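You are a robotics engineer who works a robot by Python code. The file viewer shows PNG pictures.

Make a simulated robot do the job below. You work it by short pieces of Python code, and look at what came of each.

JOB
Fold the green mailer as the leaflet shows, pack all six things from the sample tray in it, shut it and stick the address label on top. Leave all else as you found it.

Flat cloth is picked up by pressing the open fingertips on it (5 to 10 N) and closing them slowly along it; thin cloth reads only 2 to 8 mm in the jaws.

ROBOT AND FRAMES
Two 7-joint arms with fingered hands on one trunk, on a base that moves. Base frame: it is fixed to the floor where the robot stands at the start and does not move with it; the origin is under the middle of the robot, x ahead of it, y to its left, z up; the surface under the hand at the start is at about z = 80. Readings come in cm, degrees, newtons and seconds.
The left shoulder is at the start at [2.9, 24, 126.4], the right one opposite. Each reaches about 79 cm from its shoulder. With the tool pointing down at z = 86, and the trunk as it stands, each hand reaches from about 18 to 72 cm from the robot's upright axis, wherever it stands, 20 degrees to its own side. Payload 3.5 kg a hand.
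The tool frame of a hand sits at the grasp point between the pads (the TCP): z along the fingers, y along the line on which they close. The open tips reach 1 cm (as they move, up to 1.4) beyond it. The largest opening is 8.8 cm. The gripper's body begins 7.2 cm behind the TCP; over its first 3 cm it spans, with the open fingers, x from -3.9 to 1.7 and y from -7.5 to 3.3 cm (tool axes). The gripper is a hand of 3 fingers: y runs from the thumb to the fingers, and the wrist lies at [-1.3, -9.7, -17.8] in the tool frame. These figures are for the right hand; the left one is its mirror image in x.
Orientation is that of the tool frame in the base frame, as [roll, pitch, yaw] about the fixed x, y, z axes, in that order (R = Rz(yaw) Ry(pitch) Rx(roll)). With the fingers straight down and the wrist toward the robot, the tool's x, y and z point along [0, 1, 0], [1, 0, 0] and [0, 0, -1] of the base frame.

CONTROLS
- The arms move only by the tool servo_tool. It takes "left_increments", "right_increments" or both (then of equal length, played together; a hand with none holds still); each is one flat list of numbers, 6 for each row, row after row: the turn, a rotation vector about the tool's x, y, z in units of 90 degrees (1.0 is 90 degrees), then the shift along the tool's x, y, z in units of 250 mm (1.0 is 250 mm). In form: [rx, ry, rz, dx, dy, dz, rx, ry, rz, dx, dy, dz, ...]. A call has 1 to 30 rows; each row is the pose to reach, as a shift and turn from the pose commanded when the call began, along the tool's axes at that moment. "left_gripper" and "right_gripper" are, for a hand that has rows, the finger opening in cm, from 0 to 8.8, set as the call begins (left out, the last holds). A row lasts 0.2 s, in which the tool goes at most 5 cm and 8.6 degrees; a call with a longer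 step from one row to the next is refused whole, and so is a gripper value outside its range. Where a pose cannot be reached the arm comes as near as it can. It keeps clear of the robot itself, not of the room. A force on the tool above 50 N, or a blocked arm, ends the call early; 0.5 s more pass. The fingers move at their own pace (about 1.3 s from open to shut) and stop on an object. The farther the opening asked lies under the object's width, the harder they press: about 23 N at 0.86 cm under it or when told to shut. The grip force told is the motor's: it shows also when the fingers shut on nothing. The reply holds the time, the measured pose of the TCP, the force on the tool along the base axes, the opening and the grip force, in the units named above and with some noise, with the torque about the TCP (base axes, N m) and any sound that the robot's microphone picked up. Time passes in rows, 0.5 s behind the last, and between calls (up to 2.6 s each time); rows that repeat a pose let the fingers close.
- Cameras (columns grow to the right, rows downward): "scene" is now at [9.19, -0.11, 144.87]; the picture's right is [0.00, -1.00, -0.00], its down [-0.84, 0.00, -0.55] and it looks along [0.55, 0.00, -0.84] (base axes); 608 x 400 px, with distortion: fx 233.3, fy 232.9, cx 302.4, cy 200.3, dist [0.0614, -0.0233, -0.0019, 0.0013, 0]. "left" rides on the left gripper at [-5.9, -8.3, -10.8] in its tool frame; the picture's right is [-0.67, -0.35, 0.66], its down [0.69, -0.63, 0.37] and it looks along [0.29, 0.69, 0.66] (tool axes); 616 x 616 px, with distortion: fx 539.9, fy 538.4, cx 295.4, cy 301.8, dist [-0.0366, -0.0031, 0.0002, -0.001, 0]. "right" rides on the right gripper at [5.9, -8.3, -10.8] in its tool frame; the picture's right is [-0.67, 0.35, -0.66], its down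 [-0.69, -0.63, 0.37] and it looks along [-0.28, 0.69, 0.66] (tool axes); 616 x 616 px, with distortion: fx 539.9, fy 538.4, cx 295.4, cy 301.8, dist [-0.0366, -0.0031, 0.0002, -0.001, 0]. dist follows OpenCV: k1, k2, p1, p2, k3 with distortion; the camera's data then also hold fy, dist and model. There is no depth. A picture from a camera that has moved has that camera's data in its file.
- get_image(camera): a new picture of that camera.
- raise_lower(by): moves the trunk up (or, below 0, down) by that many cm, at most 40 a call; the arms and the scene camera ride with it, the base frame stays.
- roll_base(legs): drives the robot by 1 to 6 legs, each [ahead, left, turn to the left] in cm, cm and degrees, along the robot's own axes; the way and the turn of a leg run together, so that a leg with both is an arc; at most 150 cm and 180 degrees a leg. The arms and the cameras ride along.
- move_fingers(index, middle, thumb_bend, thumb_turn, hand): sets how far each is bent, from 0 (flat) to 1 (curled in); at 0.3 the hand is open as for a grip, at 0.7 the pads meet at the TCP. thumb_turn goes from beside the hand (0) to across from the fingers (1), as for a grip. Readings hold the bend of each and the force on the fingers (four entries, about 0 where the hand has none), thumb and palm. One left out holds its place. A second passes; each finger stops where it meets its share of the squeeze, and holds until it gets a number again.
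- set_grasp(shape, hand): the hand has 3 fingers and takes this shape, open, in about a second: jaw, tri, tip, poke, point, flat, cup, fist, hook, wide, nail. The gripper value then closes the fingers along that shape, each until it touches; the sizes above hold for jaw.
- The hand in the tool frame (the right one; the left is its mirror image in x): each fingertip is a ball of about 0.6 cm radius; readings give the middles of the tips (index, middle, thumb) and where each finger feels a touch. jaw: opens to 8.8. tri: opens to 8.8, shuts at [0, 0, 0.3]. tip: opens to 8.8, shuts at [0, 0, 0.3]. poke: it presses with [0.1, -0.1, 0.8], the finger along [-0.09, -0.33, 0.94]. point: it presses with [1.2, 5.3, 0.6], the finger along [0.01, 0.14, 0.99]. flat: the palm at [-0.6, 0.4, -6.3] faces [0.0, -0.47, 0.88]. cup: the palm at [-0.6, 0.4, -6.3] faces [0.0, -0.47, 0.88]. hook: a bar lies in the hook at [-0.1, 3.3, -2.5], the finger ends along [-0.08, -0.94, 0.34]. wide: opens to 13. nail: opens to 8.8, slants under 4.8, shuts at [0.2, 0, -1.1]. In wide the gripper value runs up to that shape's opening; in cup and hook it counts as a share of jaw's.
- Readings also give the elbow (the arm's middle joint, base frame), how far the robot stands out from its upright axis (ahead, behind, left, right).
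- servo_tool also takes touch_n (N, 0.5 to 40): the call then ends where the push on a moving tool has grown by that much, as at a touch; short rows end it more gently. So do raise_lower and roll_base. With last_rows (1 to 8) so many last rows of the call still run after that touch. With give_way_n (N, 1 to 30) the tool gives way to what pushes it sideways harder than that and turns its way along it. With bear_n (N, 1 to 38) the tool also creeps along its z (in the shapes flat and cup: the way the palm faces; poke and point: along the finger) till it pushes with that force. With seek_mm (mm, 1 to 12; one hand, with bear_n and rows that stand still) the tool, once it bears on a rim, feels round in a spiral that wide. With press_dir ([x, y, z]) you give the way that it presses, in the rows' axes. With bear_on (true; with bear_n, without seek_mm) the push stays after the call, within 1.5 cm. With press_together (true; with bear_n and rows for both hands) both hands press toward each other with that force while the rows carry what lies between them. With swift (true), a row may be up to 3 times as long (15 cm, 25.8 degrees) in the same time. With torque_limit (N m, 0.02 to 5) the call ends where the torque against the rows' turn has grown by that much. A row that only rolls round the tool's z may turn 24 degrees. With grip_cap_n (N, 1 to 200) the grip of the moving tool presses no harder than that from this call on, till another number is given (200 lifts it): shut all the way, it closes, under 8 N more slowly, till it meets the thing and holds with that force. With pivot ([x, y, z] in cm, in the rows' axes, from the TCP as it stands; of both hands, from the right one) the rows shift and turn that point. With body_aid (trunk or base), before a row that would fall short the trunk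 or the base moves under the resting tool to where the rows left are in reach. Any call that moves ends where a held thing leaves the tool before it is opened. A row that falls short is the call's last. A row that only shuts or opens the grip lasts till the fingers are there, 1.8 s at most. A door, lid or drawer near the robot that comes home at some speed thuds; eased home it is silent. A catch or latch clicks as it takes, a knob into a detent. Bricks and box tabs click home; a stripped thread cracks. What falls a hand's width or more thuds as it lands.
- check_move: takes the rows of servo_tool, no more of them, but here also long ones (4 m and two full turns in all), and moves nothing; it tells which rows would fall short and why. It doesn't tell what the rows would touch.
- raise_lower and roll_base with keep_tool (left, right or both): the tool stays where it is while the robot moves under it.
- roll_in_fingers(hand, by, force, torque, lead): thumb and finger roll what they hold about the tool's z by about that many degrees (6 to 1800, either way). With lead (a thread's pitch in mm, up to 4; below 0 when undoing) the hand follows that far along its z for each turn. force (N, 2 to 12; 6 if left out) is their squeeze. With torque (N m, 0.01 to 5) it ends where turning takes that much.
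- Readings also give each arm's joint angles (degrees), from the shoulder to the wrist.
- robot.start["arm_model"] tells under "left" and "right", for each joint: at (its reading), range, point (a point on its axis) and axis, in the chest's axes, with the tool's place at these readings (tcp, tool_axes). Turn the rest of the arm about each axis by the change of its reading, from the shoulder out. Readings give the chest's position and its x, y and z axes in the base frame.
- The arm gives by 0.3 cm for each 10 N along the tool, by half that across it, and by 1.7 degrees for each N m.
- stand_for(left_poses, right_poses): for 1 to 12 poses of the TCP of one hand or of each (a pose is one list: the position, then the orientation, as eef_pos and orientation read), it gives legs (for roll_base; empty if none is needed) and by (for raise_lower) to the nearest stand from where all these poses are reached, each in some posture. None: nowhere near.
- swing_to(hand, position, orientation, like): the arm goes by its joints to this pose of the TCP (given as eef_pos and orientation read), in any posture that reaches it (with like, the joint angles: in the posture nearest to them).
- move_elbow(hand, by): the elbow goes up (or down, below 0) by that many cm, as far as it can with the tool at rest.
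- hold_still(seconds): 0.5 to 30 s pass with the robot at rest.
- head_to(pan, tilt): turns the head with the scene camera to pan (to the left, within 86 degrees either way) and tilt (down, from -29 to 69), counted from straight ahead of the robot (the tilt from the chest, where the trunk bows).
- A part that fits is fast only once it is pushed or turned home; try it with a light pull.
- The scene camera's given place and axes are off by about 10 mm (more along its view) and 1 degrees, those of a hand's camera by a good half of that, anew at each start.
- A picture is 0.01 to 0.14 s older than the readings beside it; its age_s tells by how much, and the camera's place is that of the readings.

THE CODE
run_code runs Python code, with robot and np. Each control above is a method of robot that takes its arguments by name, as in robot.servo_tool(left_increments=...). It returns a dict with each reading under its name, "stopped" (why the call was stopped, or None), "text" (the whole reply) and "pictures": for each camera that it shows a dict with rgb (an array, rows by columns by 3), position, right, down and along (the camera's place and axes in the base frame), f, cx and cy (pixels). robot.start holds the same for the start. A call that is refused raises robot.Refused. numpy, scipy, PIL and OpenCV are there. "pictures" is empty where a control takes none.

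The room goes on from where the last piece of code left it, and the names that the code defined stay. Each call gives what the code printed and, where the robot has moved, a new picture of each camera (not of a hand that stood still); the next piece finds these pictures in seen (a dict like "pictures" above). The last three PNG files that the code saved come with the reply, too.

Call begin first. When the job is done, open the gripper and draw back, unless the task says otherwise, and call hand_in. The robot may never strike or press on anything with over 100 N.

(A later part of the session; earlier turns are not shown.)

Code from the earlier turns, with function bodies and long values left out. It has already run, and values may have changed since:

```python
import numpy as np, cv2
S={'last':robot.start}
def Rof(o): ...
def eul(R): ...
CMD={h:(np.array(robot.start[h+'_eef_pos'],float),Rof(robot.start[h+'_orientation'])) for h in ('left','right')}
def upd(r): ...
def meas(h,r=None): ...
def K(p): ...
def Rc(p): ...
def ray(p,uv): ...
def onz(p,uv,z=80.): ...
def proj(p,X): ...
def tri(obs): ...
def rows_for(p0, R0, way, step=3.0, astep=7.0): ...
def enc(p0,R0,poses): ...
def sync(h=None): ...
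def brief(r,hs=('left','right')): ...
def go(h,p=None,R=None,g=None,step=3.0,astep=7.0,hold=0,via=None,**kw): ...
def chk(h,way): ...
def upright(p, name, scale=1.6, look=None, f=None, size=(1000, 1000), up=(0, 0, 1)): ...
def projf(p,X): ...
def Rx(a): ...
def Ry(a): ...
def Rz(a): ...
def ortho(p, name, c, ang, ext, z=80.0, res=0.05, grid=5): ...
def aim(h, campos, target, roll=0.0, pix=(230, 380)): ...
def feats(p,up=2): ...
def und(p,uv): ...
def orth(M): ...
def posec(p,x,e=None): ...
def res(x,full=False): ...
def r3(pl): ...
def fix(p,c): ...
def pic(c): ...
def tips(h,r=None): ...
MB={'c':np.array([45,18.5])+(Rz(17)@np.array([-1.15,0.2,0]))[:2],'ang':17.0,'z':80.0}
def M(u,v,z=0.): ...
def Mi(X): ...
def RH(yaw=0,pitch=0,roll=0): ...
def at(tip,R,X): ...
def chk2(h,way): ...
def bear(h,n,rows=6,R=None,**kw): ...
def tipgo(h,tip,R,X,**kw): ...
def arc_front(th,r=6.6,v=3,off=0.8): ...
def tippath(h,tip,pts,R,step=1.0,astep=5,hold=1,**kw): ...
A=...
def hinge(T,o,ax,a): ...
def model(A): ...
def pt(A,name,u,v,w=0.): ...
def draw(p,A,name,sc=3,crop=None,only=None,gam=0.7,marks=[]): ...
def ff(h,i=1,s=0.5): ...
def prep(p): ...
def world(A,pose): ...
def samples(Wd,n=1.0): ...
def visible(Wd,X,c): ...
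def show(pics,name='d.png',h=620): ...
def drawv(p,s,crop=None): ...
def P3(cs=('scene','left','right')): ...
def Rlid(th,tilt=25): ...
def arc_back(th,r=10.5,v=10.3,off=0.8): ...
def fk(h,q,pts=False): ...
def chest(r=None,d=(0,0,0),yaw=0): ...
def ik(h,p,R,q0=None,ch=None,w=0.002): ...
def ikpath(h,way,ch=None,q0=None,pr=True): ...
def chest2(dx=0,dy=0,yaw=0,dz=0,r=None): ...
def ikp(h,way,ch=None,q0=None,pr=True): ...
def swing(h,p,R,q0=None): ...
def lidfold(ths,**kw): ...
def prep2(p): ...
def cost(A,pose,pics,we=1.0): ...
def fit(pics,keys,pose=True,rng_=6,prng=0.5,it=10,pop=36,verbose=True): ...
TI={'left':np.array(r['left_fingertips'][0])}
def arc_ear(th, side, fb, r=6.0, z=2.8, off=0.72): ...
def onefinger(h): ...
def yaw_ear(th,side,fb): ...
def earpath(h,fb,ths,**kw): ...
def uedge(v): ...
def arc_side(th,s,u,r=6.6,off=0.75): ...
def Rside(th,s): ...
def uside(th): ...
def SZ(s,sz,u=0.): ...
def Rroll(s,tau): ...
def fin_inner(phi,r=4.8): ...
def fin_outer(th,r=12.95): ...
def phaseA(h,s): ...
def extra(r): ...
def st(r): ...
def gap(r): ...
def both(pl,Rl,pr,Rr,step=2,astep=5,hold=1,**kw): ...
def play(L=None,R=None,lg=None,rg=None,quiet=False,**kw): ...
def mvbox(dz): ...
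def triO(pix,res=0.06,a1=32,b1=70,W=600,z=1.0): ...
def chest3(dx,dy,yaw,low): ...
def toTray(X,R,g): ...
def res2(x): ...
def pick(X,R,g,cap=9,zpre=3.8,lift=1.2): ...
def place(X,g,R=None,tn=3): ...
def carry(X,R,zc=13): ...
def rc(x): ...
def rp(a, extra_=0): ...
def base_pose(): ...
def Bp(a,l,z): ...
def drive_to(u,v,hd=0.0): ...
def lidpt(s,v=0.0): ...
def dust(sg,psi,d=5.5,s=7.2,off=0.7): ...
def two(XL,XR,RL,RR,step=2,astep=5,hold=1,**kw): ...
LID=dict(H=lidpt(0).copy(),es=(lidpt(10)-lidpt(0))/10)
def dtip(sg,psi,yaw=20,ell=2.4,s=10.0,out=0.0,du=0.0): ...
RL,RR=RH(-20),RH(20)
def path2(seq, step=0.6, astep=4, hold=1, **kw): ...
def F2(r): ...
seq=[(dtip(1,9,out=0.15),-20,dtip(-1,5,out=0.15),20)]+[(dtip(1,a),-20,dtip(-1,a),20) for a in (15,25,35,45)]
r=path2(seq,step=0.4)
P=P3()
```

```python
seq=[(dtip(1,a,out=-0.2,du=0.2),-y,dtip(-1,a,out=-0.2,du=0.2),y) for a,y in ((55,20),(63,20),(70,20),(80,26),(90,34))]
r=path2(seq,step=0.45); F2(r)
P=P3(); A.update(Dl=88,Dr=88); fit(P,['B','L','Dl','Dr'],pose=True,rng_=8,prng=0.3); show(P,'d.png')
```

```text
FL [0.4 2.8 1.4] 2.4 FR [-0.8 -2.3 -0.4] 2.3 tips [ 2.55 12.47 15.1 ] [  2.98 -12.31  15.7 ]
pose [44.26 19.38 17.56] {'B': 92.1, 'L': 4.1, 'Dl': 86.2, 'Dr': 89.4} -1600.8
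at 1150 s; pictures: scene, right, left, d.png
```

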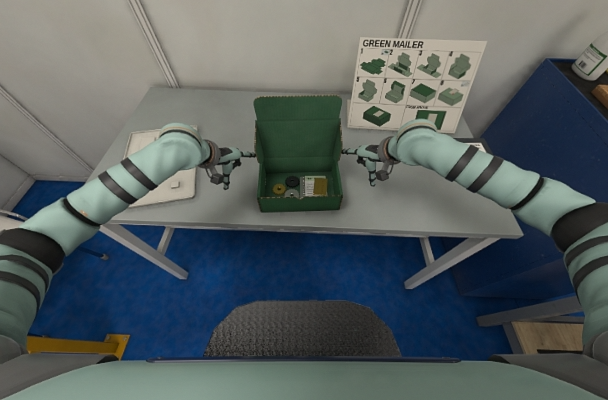

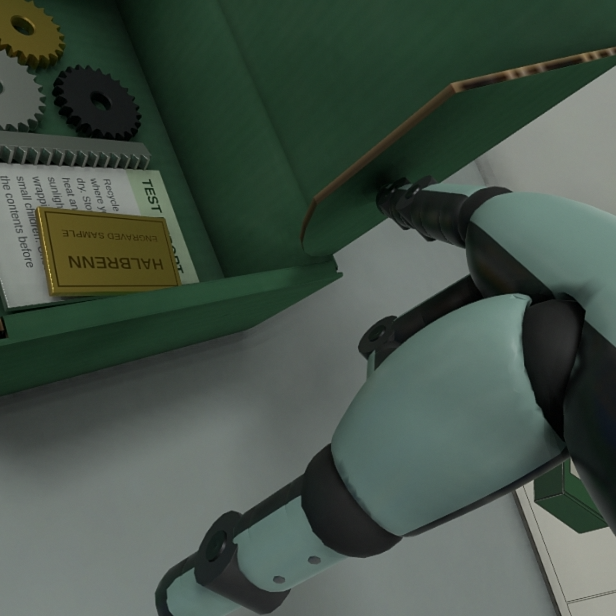

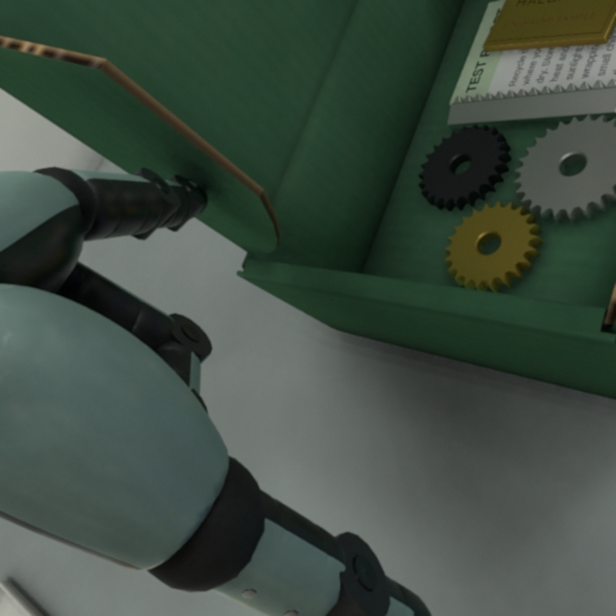

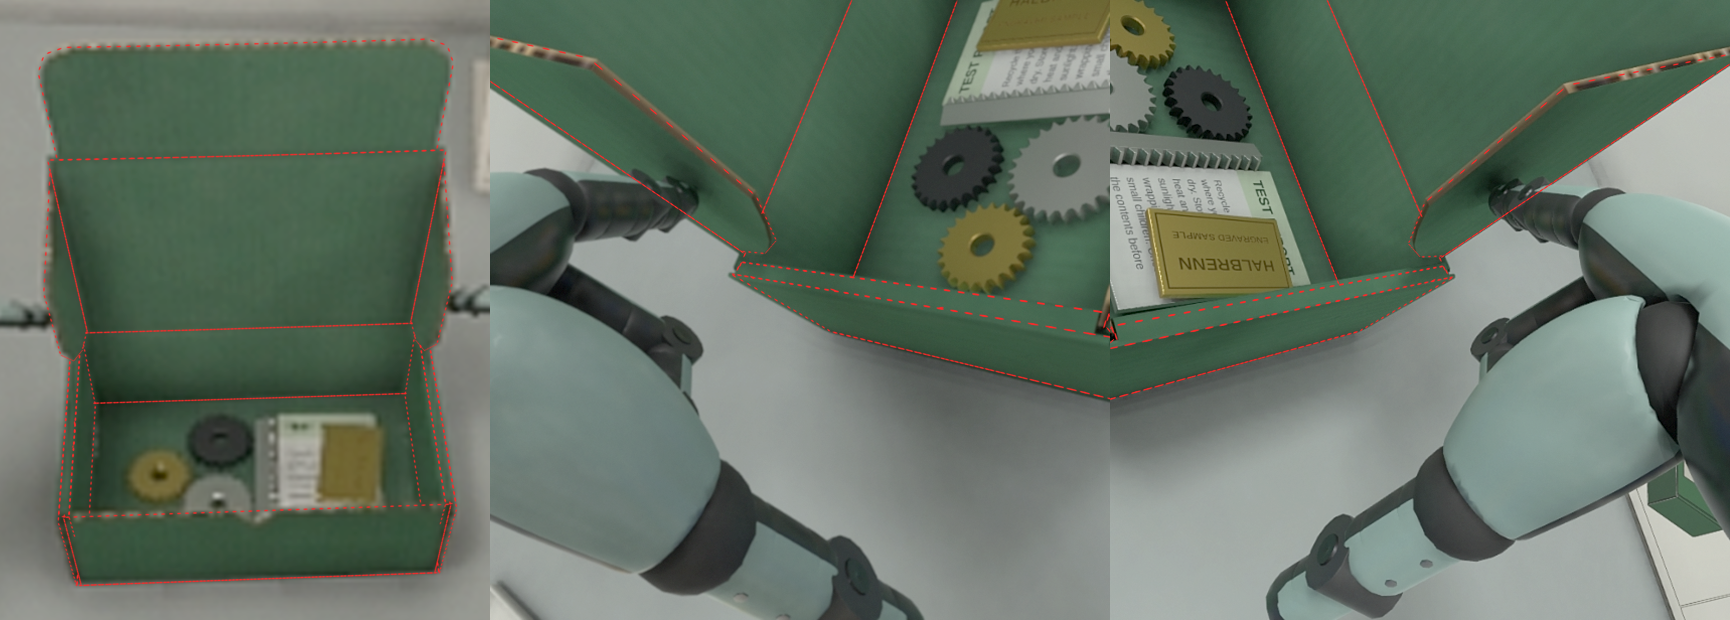

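```python
def ctip(hh): return Mi(CMD[hh][0]+CMD[hh][1]@TI[hh])
cl,cr=ctip('left'),ctip('right'); print(cl,cr)
seq=[(cl+[0,-1.25,0],-43,cr+[0,1.1,0],43),(cl+[0.2,-2.5,0],-52,cr+[0.2,2.2,0],52)]
r=path2(seq,step=0.4); F2(r)
P=P3(); A.update(Dl=115,Dr=115); fit(P,['B','L','Dl','Dr'],pose=False,rng_=8); show(P,'d.png')
```

```text
[ 2.62 12.09 15.58] [  2.26 -11.97  15.58]
FL [-0.5  1.   0. ] 1.8 FR [ 0.3 -3.3 -0.4] 2.2 tips [ 2.86 10.07 15.4 ] [ 2.75 -9.82 15.76]
pose [44.26 19.38 17.56] {'B': 91.9, 'L': 4.1, 'Dl': 119.5, 'Dr': 117.4} -1745.3
at 1152 s; pictures: scene, right, left, d.png
```

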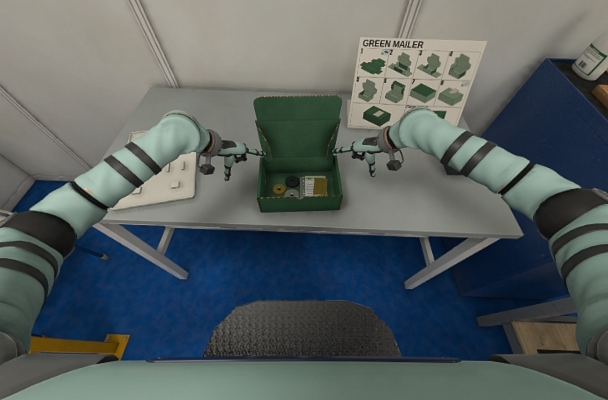

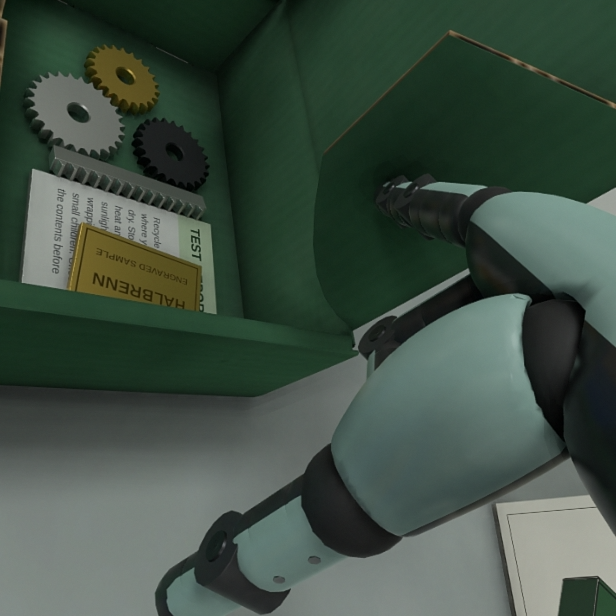

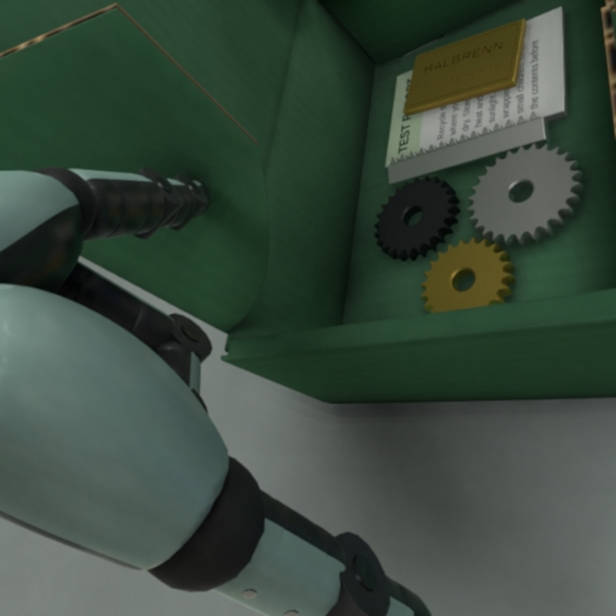

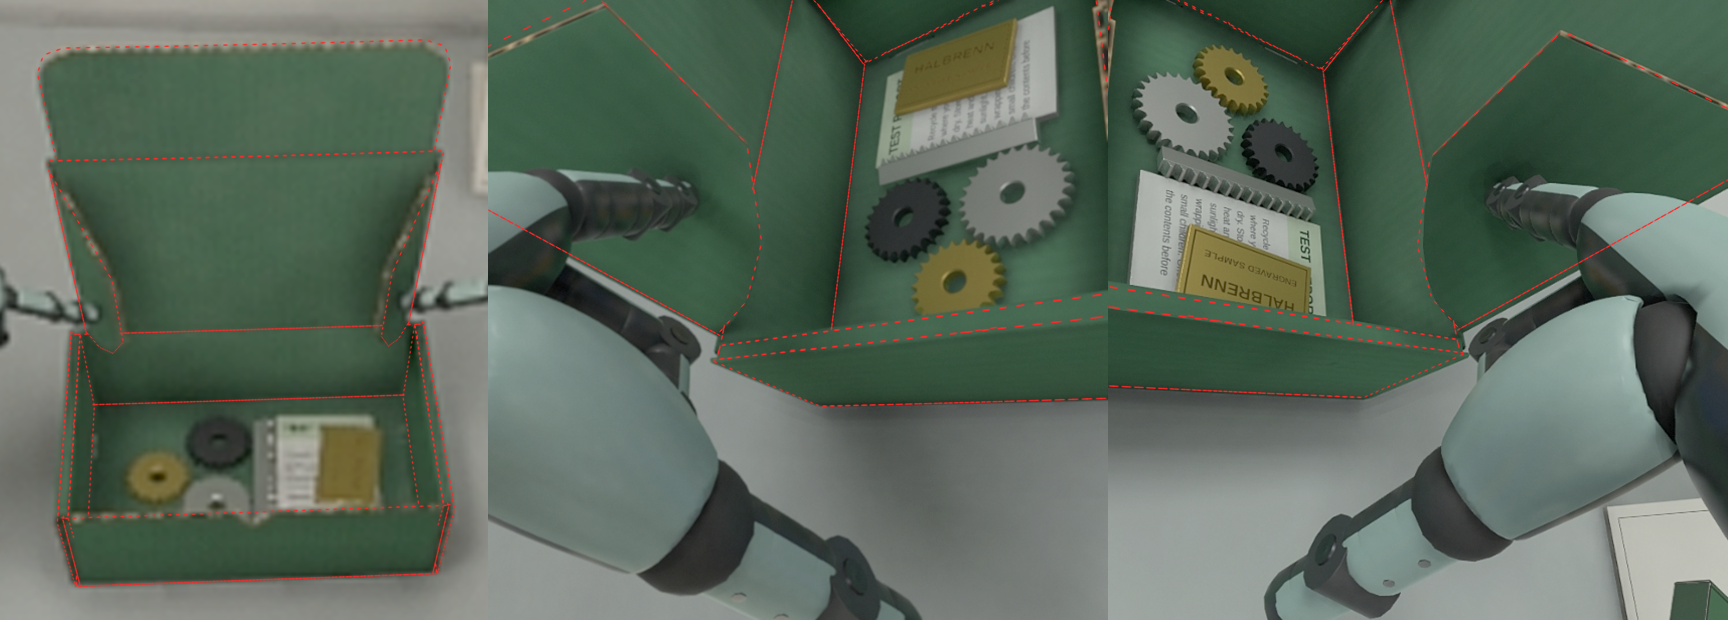

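```python
r=robot.hold_still(seconds=3); upd(r)
cl,cr=ctip('left'),ctip('right')
r=path2([(cl+[-0.2,3.2,0],-52,cr+[-0.2,-3.2,0],52),(cl+[-3,8,0],-52,cr+[-3,-8,0],52)],step=0.8); F2(r)
P=P3(); A.update(Dl=90,Dr=90); fit(P,['F','B','L','Dl','Dr'],pose=True,rng_=5,prng=0.3); show(P,'d.png')
```

```text
FL [0.6 0.1 0.4] 0.0 FR [ 0.1 -0.1 -1. ] 0.1 tips [-0.21 17.7  15.38] [ -0.28 -17.88  15.8 ]
pose [44.34 19.43 17.06] {'F': 90.4, 'B': 89.8, 'L': 5.0, 'Dl': 87.8, 'Dr': 88.5} -1759.5
at 1158 s; pictures: scene, right, left, d.png
```

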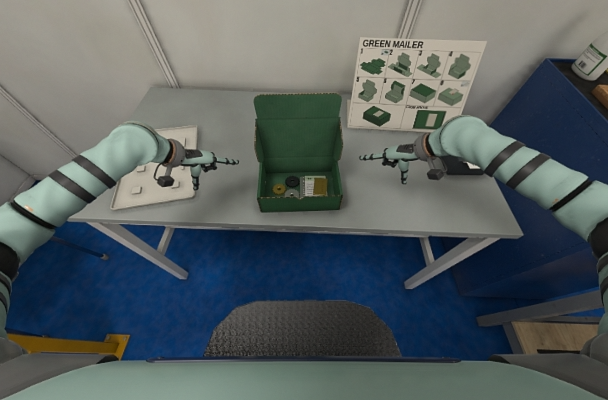

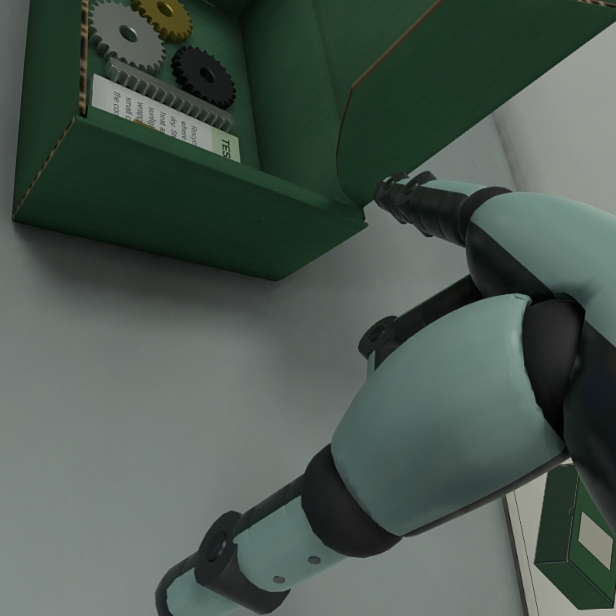

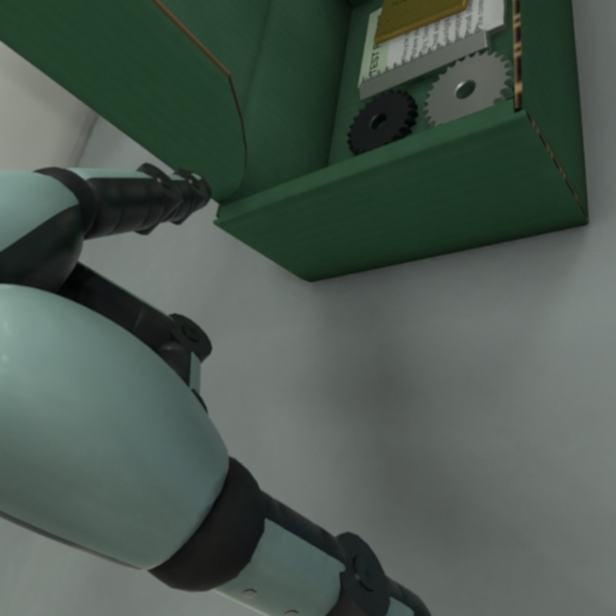

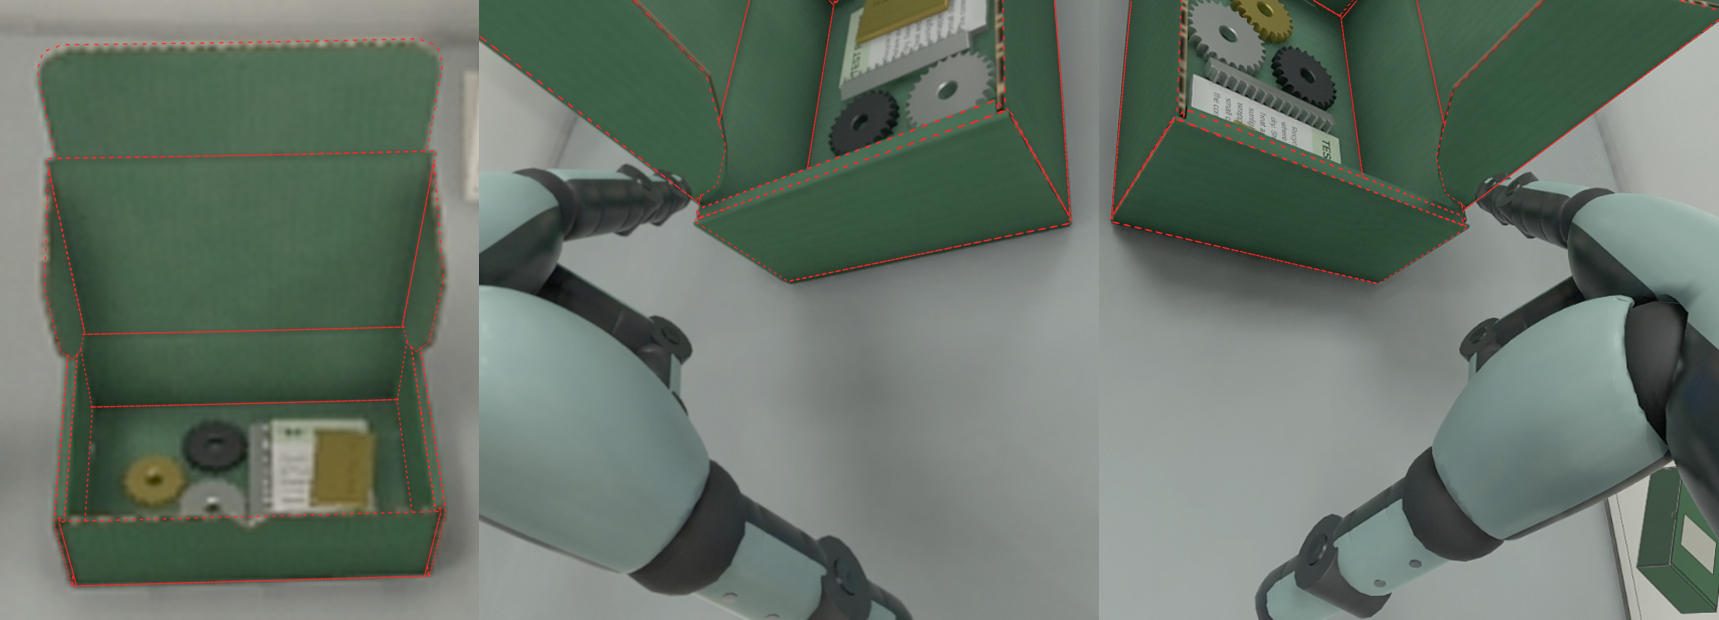

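```python
fd=np.array([0,0.88,0.47])
print((RH(0,20)@fd)@Rz(MB['ang']),(RH(0,-20)@fd)@Rz(MB['ang']))
sgn=1 if (RH(0,20)@fd)[2]>(RH(0,-20)@fd)[2] else -1
def Rf(yaw,down): return RH(yaw,sgn*(28-down))
print((Rf(30,0)@fd)@Rz(MB['ang']),(Rf(-90,10)@fd)@Rz(MB['ang']))
LID=dict(H=lidpt(0).copy(),C=lidpt(16.1).copy())
tau=np.degrees(np.arctan2(LID['H'][0]-LID['C'][0],LID['C'][2]-LID['H'][2])); print(LID,tau,pt(A,'T',39.8,0))
def etip(E,down,ell=2.3,off=0.72):
    c,s_=np.cos(np.radians(down)),np.sin(np.radians(down))
    return np.array(E)+ell*np.array([c,0,-s_])+off*np.array([s_,0,c])
def tedge(phi,d=7.4):
    a=np.radians(tau+phi); return LID['C']+d*np.array([-np.sin(a),0,np.cos(a)])
way=[(etip(tedge(0),15)+[-8,-8,4],Rf(15,15)),(etip(tedge(0),15)+[0,0,2],Rf(0,15)),(etip(tedge(40),5),Rf(0,5)),(etip(tedge(85),0),Rf(0,0)),(etip(tedge(100),0),Rf(0,0))]
chk2('right',[(at(TI['right'],R,M(*X)),R) for X,R in way])
Rc=Rf(-80,-10)
chk2('left',[(at(TI['left'],RH(-70),M(-2,30,30)),RH(-70))])
print(S['last']['left_joint angles'],S['last']['right_joint angles'])
```

```text
[ 0.67 -0.   -0.74] [ 0.99 -0.   -0.14]
[ 0.86  0.5  -0.  ] [-0.   -0.98 -0.18]
{'H': array([8.23, 0.  , 8.2 ]), 'C': array([ 6.9 ,  0.  , 24.24])} 4.738857520570442 [ 6.4   0.   31.63]
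every row is in reach
every row is in reach
[33.6, 55.5, -34.4, 94.0, 93.6, -66.0, -3.4] [42.5, 57.4, -45.7, 88.2, 101.1, -59.9, -11.9]
at 1158 s; pictures: scene
```

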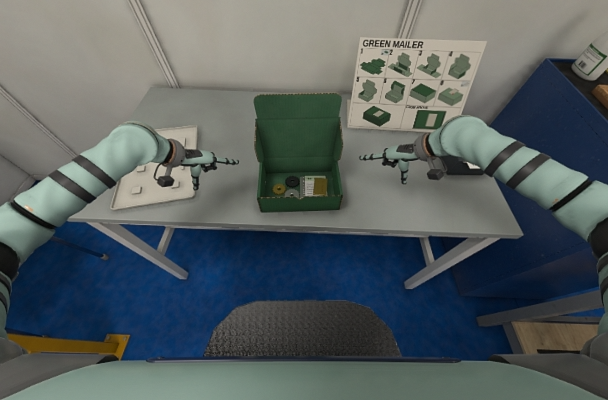

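```python
X0=etip(tedge(0),15)
r=path2([((-3,26,24),Rf(-65,15),(-5,-20,30),Rf(30,15)),((2,26,28),Rf(-80,5),X0+[-5,-6,4],Rf(10,15)),(None,None,X0+[0,0,1.2],Rf(0,15))],step=2.5,astep=6); F2(r)
print(r['left_joint angles'],r['right_joint angles'])
P=P3(); fit(P,['B','L','T'],pose=False,rng_=3); show(P,'d.png')
```

```text
FL [ 0.5 -0.9  0. ] 0.0 FR [-0.3 -0.2  0.6] 0.0 tips [ 1.91 26.03 27.61] [ 8.92 -0.03 33.06]
[51.9, 49.1, -21.8, 42.4, 148.2, -107.6, -52.8] [70.2, 25.5, -54.5, 93.6, 57.7, -104.8, 100.9]
Traceback (most recent call last):
  File "code30", line 95, in P3
    def P3(cs=('scene','left','right')): return [pic(c) for c in cs]
                                                 ~~~^^^
  File "code17", line 6, in pic
    def pic(c): return fix(robot.get_image(camera=c)['pictures'][c],c)
                       ~~~^^^^^^^^^^^^^^^^^^^^^^^^^^^^^^^^^^^^^^^^^^^^
  File "code17", line 5, in fix
    cc,R=posec(p,CORR[c]); q=dict(p); q.update(position=cc,right=R[:,0],down=R[:,1],along=R[:,2],fixed=True); return q
         ~~~~~^^^^^^^^^^^
  File "code14", line 6, in posec
    R=orth(Rc(p)); c=np.array(p['position'],float)+R@x[3:6]; R=R@Rot.from_rotvec(np.radians(x[:3])).as_matrix()
           ~~^^^
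TypeError: 'numpy.ndarray' object is not callable
at 1163 s; pictures: scene, right, left
```

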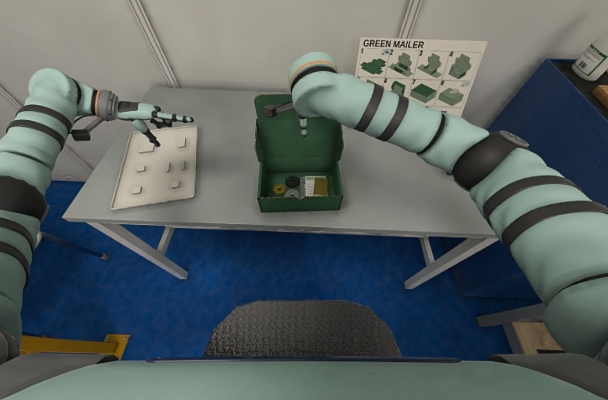

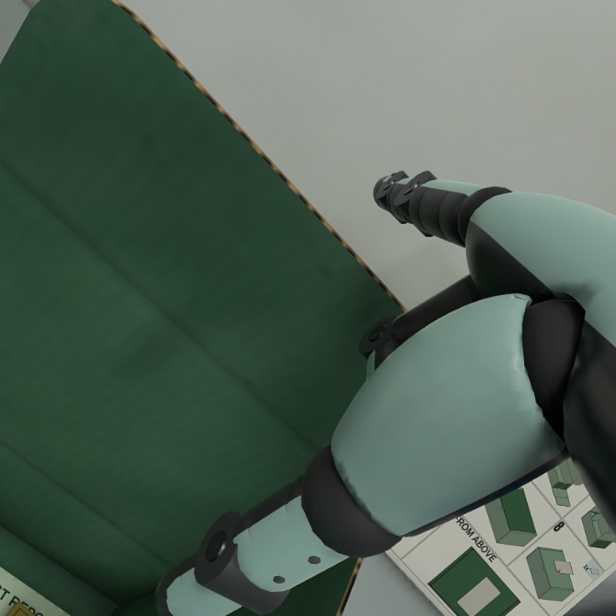

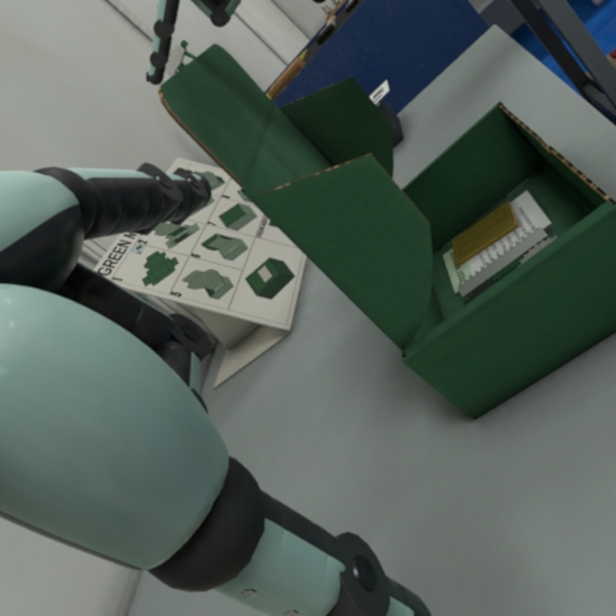

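```python
def Rc(p): return np.array([p['right'],p['down'],p['along']],float).T
P=P3(); fit(P,['B','L','T'],pose=False,rng_=3)
Hh=LID['H']; E0=tedge(0); r0=np.linalg.norm(E0-Hh)
def epol(dth,dr): 
    a=np.radians(tau+dth); return Hh+(r0-dr)*np.array([-np.sin(a),0,np.cos(a)])
r=path2([(None,None,etip(epol(1,0.25),15),Rf(0,15))],step=0.3); F2(r)
r=path2([(None,None,etip(epol(5,0.35),15),Rf(0,15)),(None,None,etip(epol(9,0.6),12),Rf(0,12))],step=0.6); F2(r)
P=P3(); A['T']=10; A['L']+=5; fit(P,['B','L','T'],pose=False,rng_=8); show(P,'d.png')
```

```text
pose [44.34 19.43 17.06] {'B': 89.8, 'L': 5.1, 'T': -0.4} -1948.6
FL [-0.6 -0.8 -0.2] 0.0 FR [-0.1 -0.2 -0.2] 0.0 tips [ 1.89 26.01 27.64] [ 8.59 -0.1  31.67]
FL [-0.2 -0.1 -0.3] 0.1 FR [0.5 0.4 2. ] 2.0 tips [ 1.86 26.02 27.64] [ 5.41 -0.19 31.  ]
pose [44.34 19.43 17.06] {'B': 90.9, 'L': 9.8, 'T': 1.7} -1719.1
at 1166 s; pictures: scene, right, d.png
```

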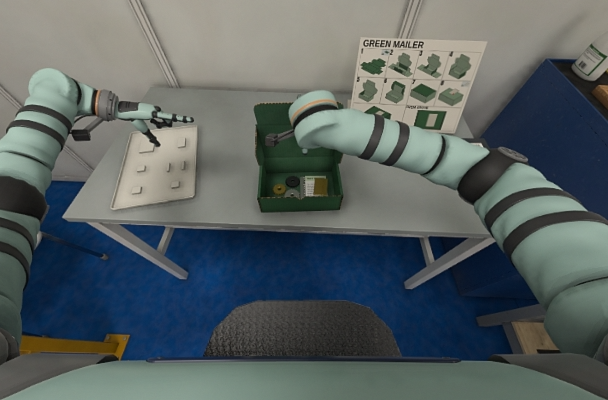

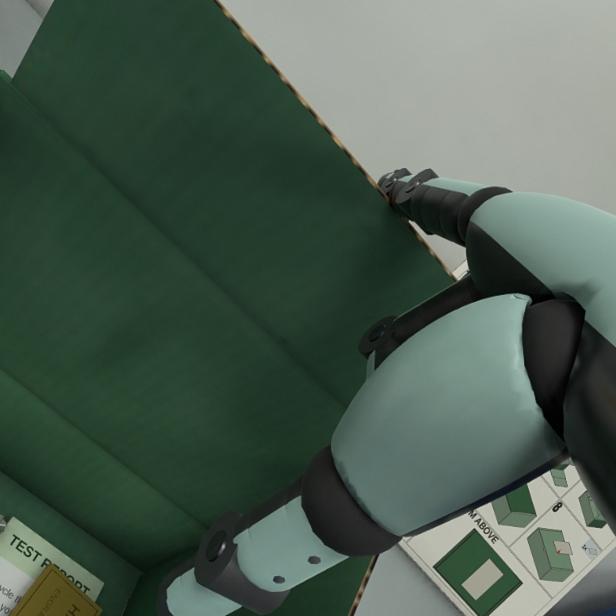

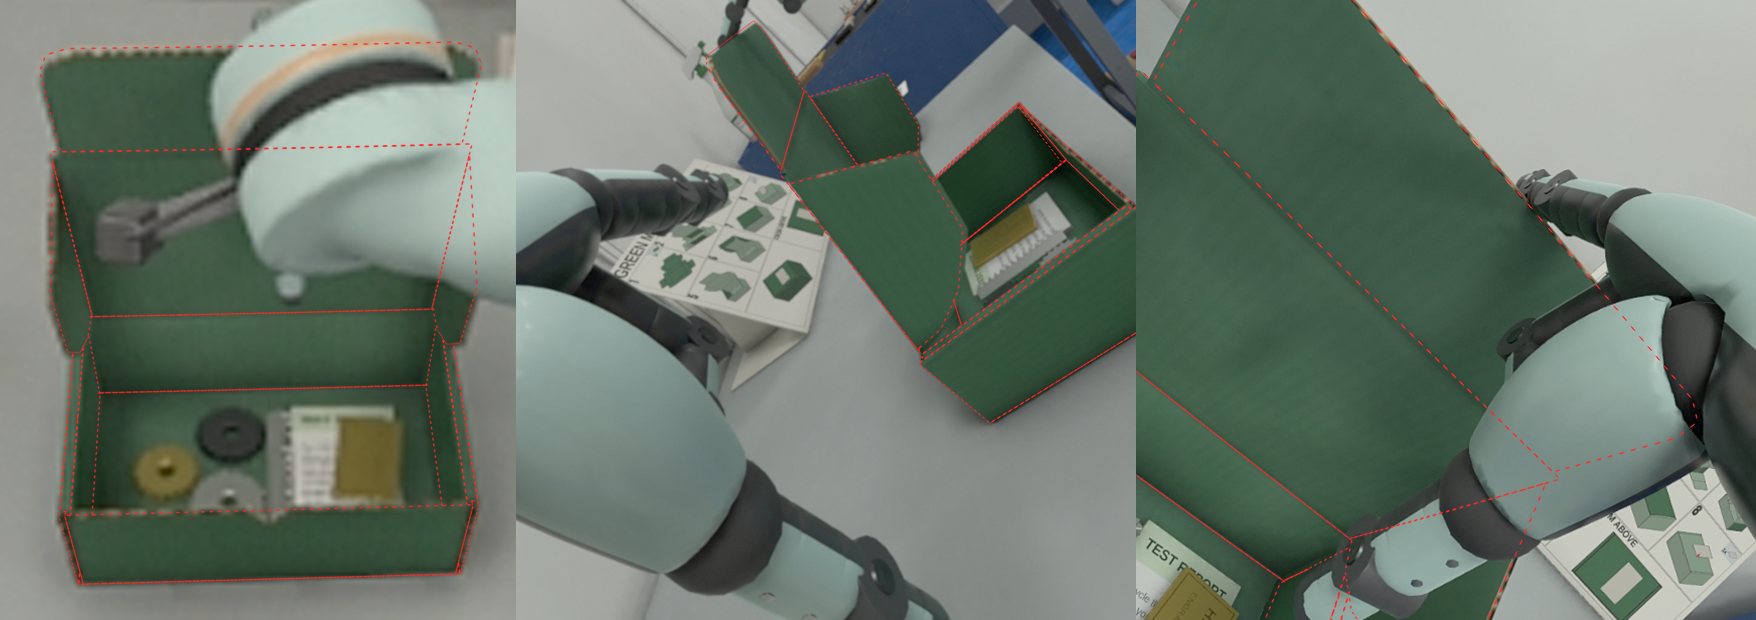

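```python
print(pt(A,'T',39.8,0),ctip('right'))
r=path2([(None,None,etip(tedge(24),14,ell=1.6)+[0,0,-0.6],Rf(0,14)),(None,None,etip(tedge(35),14,ell=1.6)+[0,0,-0.7],Rf(0,14))],step=0.25); F2(r)
P=P3(); A['T']=25; A['L']=6; fit(P,['B','L','T'],pose=False,rng_=12); show(P,'d.png'); print(pt(A,'T',39.8,0))
```

```text
[ 3.52  0.   31.25] [ 5.19  0.   30.67]
FL [-0.   0.2 -0.9] 0.1 FR [-1.2  0.5  5. ] 4.2 tips [ 1.86 26.12 27.7 ] [ 4.19  0.   30.34]
pose [44.34 19.43 17.06] {'B': 93.7, 'L': 6.0, 'T': 17.8} -1550.4
[ 1.57  0.   30.62]
at 1168 s; pictures: scene, right, d.png
```

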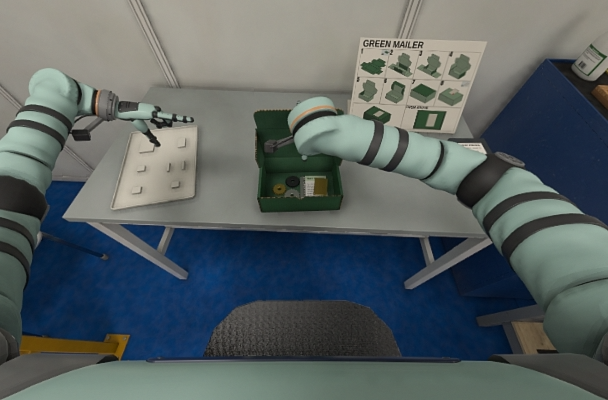

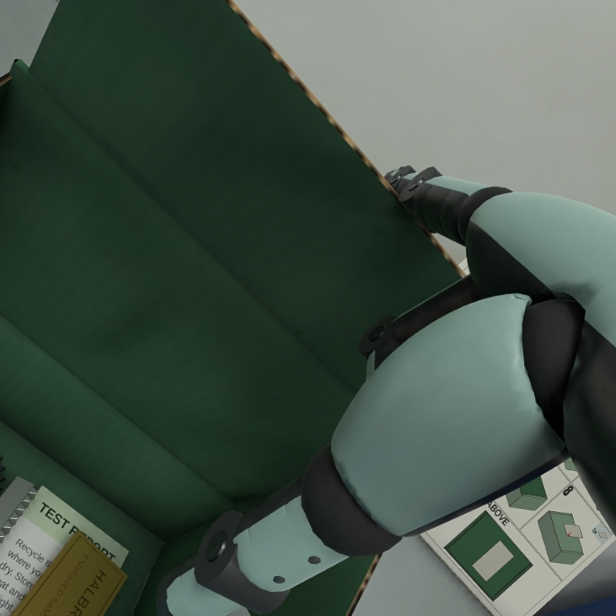

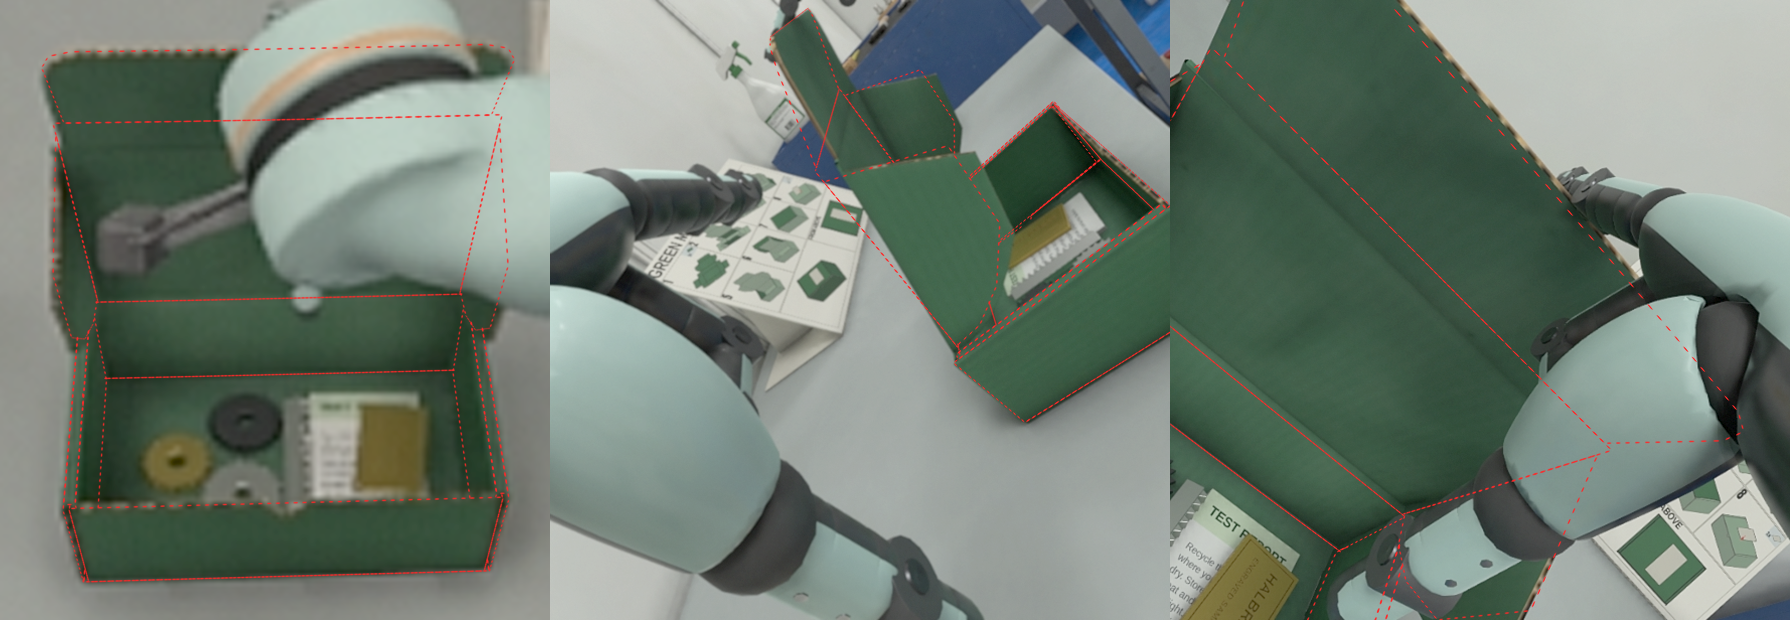

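```python
A['T']=4; A['L']=11; A['B']=92; fit(P,['B','L','T'],pose=False,rng_=4); show(P,'d.png'); print(pt(A,'T',39.8,0),lidpt(16.1),lidpt(0),ctip('right'),S['last']['right_fingertips'],S['last']['right_bend'])
```

```text
pose [44.34 19.43 17.06] {'B': 93.3, 'L': 11.0, 'T': 2.9} -1598.1
[ 1.55  0.   30.85] [ 3.74  0.   23.79] [7.73 0.   8.19] [ 3.9  -0.   29.55] [[1.06, 8.36, -2.37], [-0.86, -0.6, -4.81], [-0.01, -4.98, 0.03]] [0.0, 1.0, 0.3, 0.97]
at 1168 s; pictures: d.png
```

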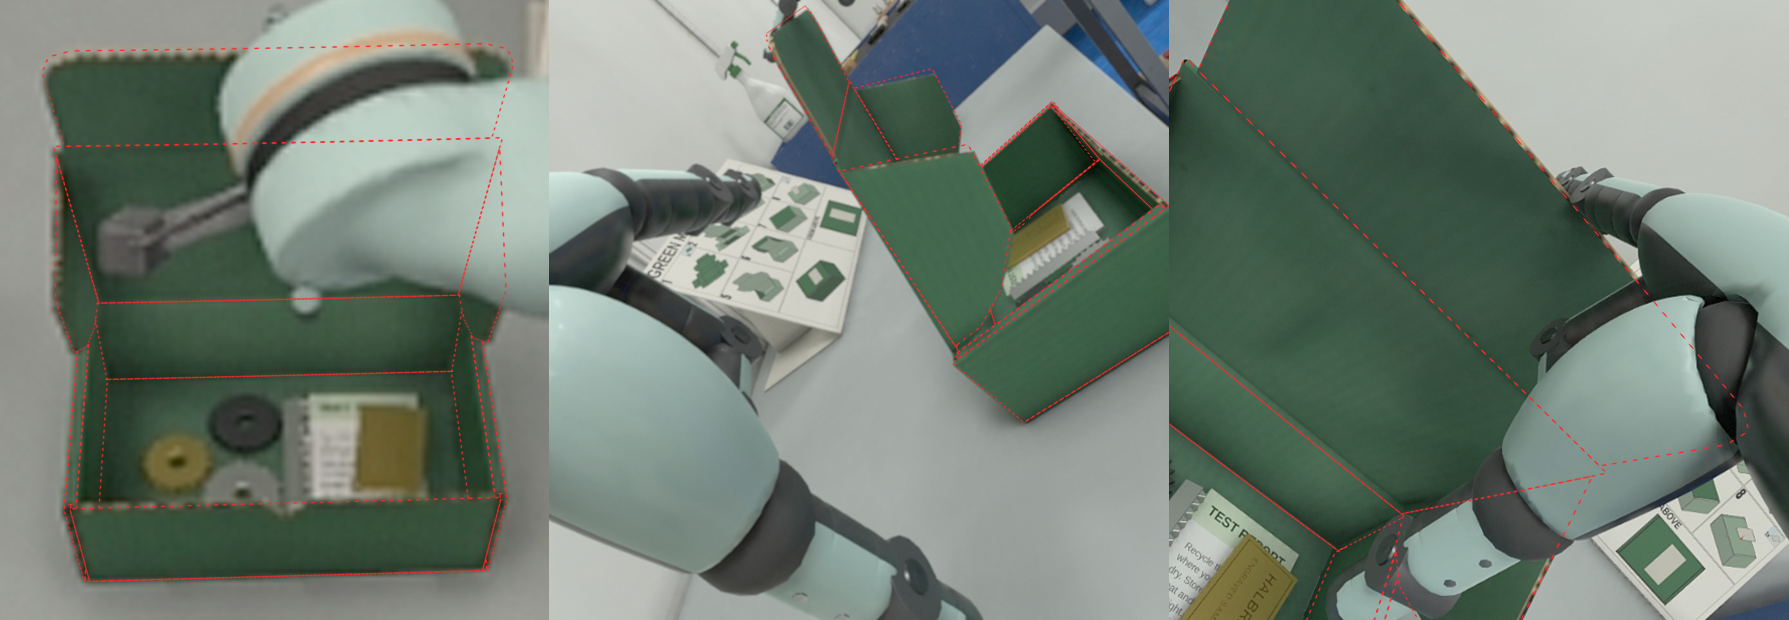

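```python
E1=np.array([1.55,0,30.85]); dn=(np.array([7.9,0,8.2])-E1); dn/=np.linalg.norm(dn)
print(etip(E1,14,2.5)-ctip('right'))
for k in (1.25,1.65,2.05):
    r=path2([(None,None,etip(E1+k*dn,2,ell=2.3),Rf(0,2))],step=0.2,astep=3); F2(r)
    if np.linalg.norm(r['right_contact_force'])>11: break
P=P3(); 
best=None
for T0,L0 in ((4,11),(20,5),(35,0)):
    A.update(T=T0,L=L0,B=92); fit(P,['B','L','T'],pose=False,rng_=5)
show(P,'d.png')
```

```text
[0.25 0.   1.4 ]
FL [0.3 0.1 0.1] 0.1 FR [-1.6 -0.4  2.7] 2.9 tips [ 1.88 26.11 27.68] [ 4.35  0.02 30.88]
FL [-0.2 -0.1  0.5] 0.0 FR [-1.6 -0.4  6.7] 6.3 tips [ 1.83 26.1  27.71] [ 4.37 -0.02 30.86]
FL [ 0.2 -0.3  0.1] 0.0 FR [-3.1 -0.1  9.8] 9.5 tips [ 1.82 26.11 27.7 ] [ 4.45 -0.01 31.01]
pose [44.34 19.43 17.06] {'B': 93.5, 'L': 10.7, 'T': 5.8} -1557.6
pose [44.34 19.43 17.06] {'B': 96.5, 'L': 3.5, 'T': 16.0} -1521.9
pose [44.34 19.43 17.06] {'B': 95.0, 'L': -0.7, 'T': 31.3} -1443.1
at 1171 s; pictures: scene, right, d.png
```

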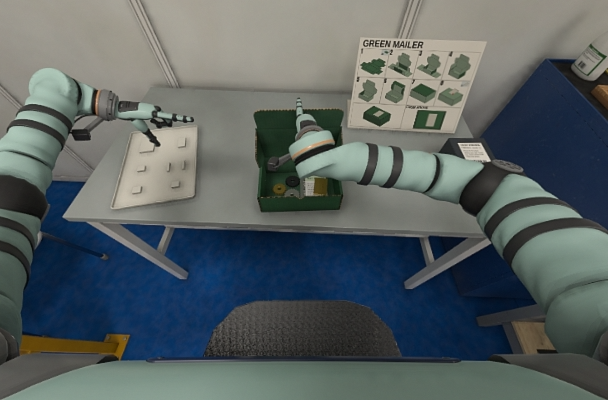

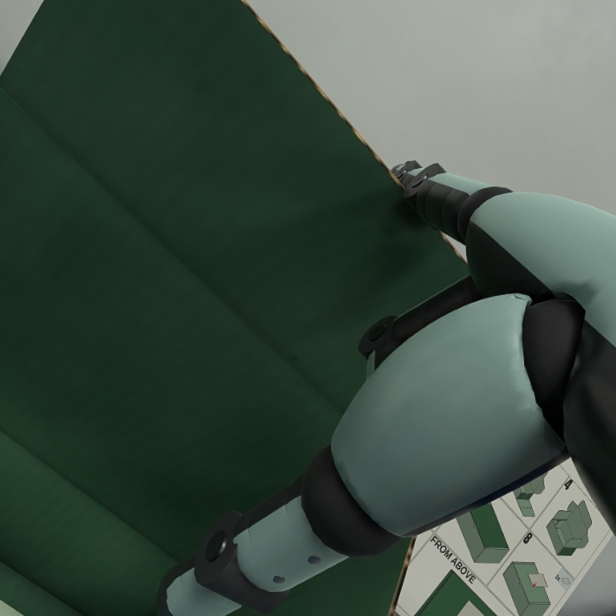

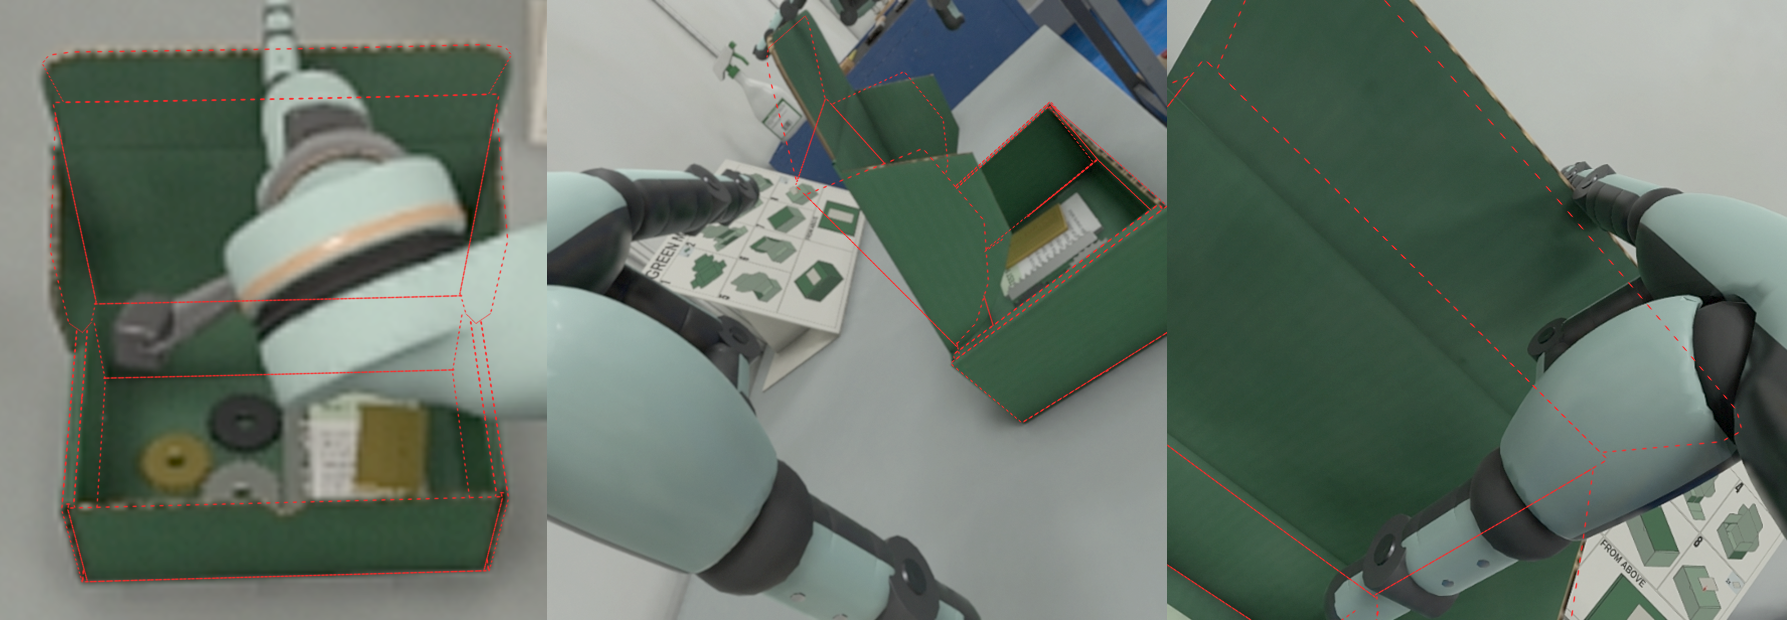

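```python
r=path2([(None,None,etip(E1+1.65*dn,2,ell=2.3),Rf(0,2))],step=0.2); F2(r)
A.update(T=4,L=11,B=93.4)
RS=Rf(-48,28)
chk2('left',[(at(TI['left'],RS,M(*X)),RS) for X in [(-4,16,27),(0.5,8,23.2),(5.5,6.5,23.2)]])
r=path2([((-4,16,27.5),RS,None,None),((1.2,6.8,23.0),RS,None,None)],step=1.5); F2(r)
P=P3(); fit(P,['B','L','T'],pose=False,rng_=3); show(P,'d.png'); print(lidpt(15.2))
```

```text
FL [ 0.3 -0.5 -0.3] 0.1 FR [-1.6  0.1  6.2] 6.0 tips [ 1.9  26.12 27.64] [ 4.38 -0.1  30.93]
every row is in reach
FL [0.8 0.1 0.2] 0.0 FR [-1.2 -0.1  5.6] 5.4 tips [ 0.85  6.74 22.85] [ 4.39 -0.11 30.88]
pose [44.34 19.43 17.06] {'B': 93.2, 'L': 12.2, 'T': 3.1} -1621.3
[ 3.71  0.   22.84]
at 1176 s; pictures: scene, left, d.png
```

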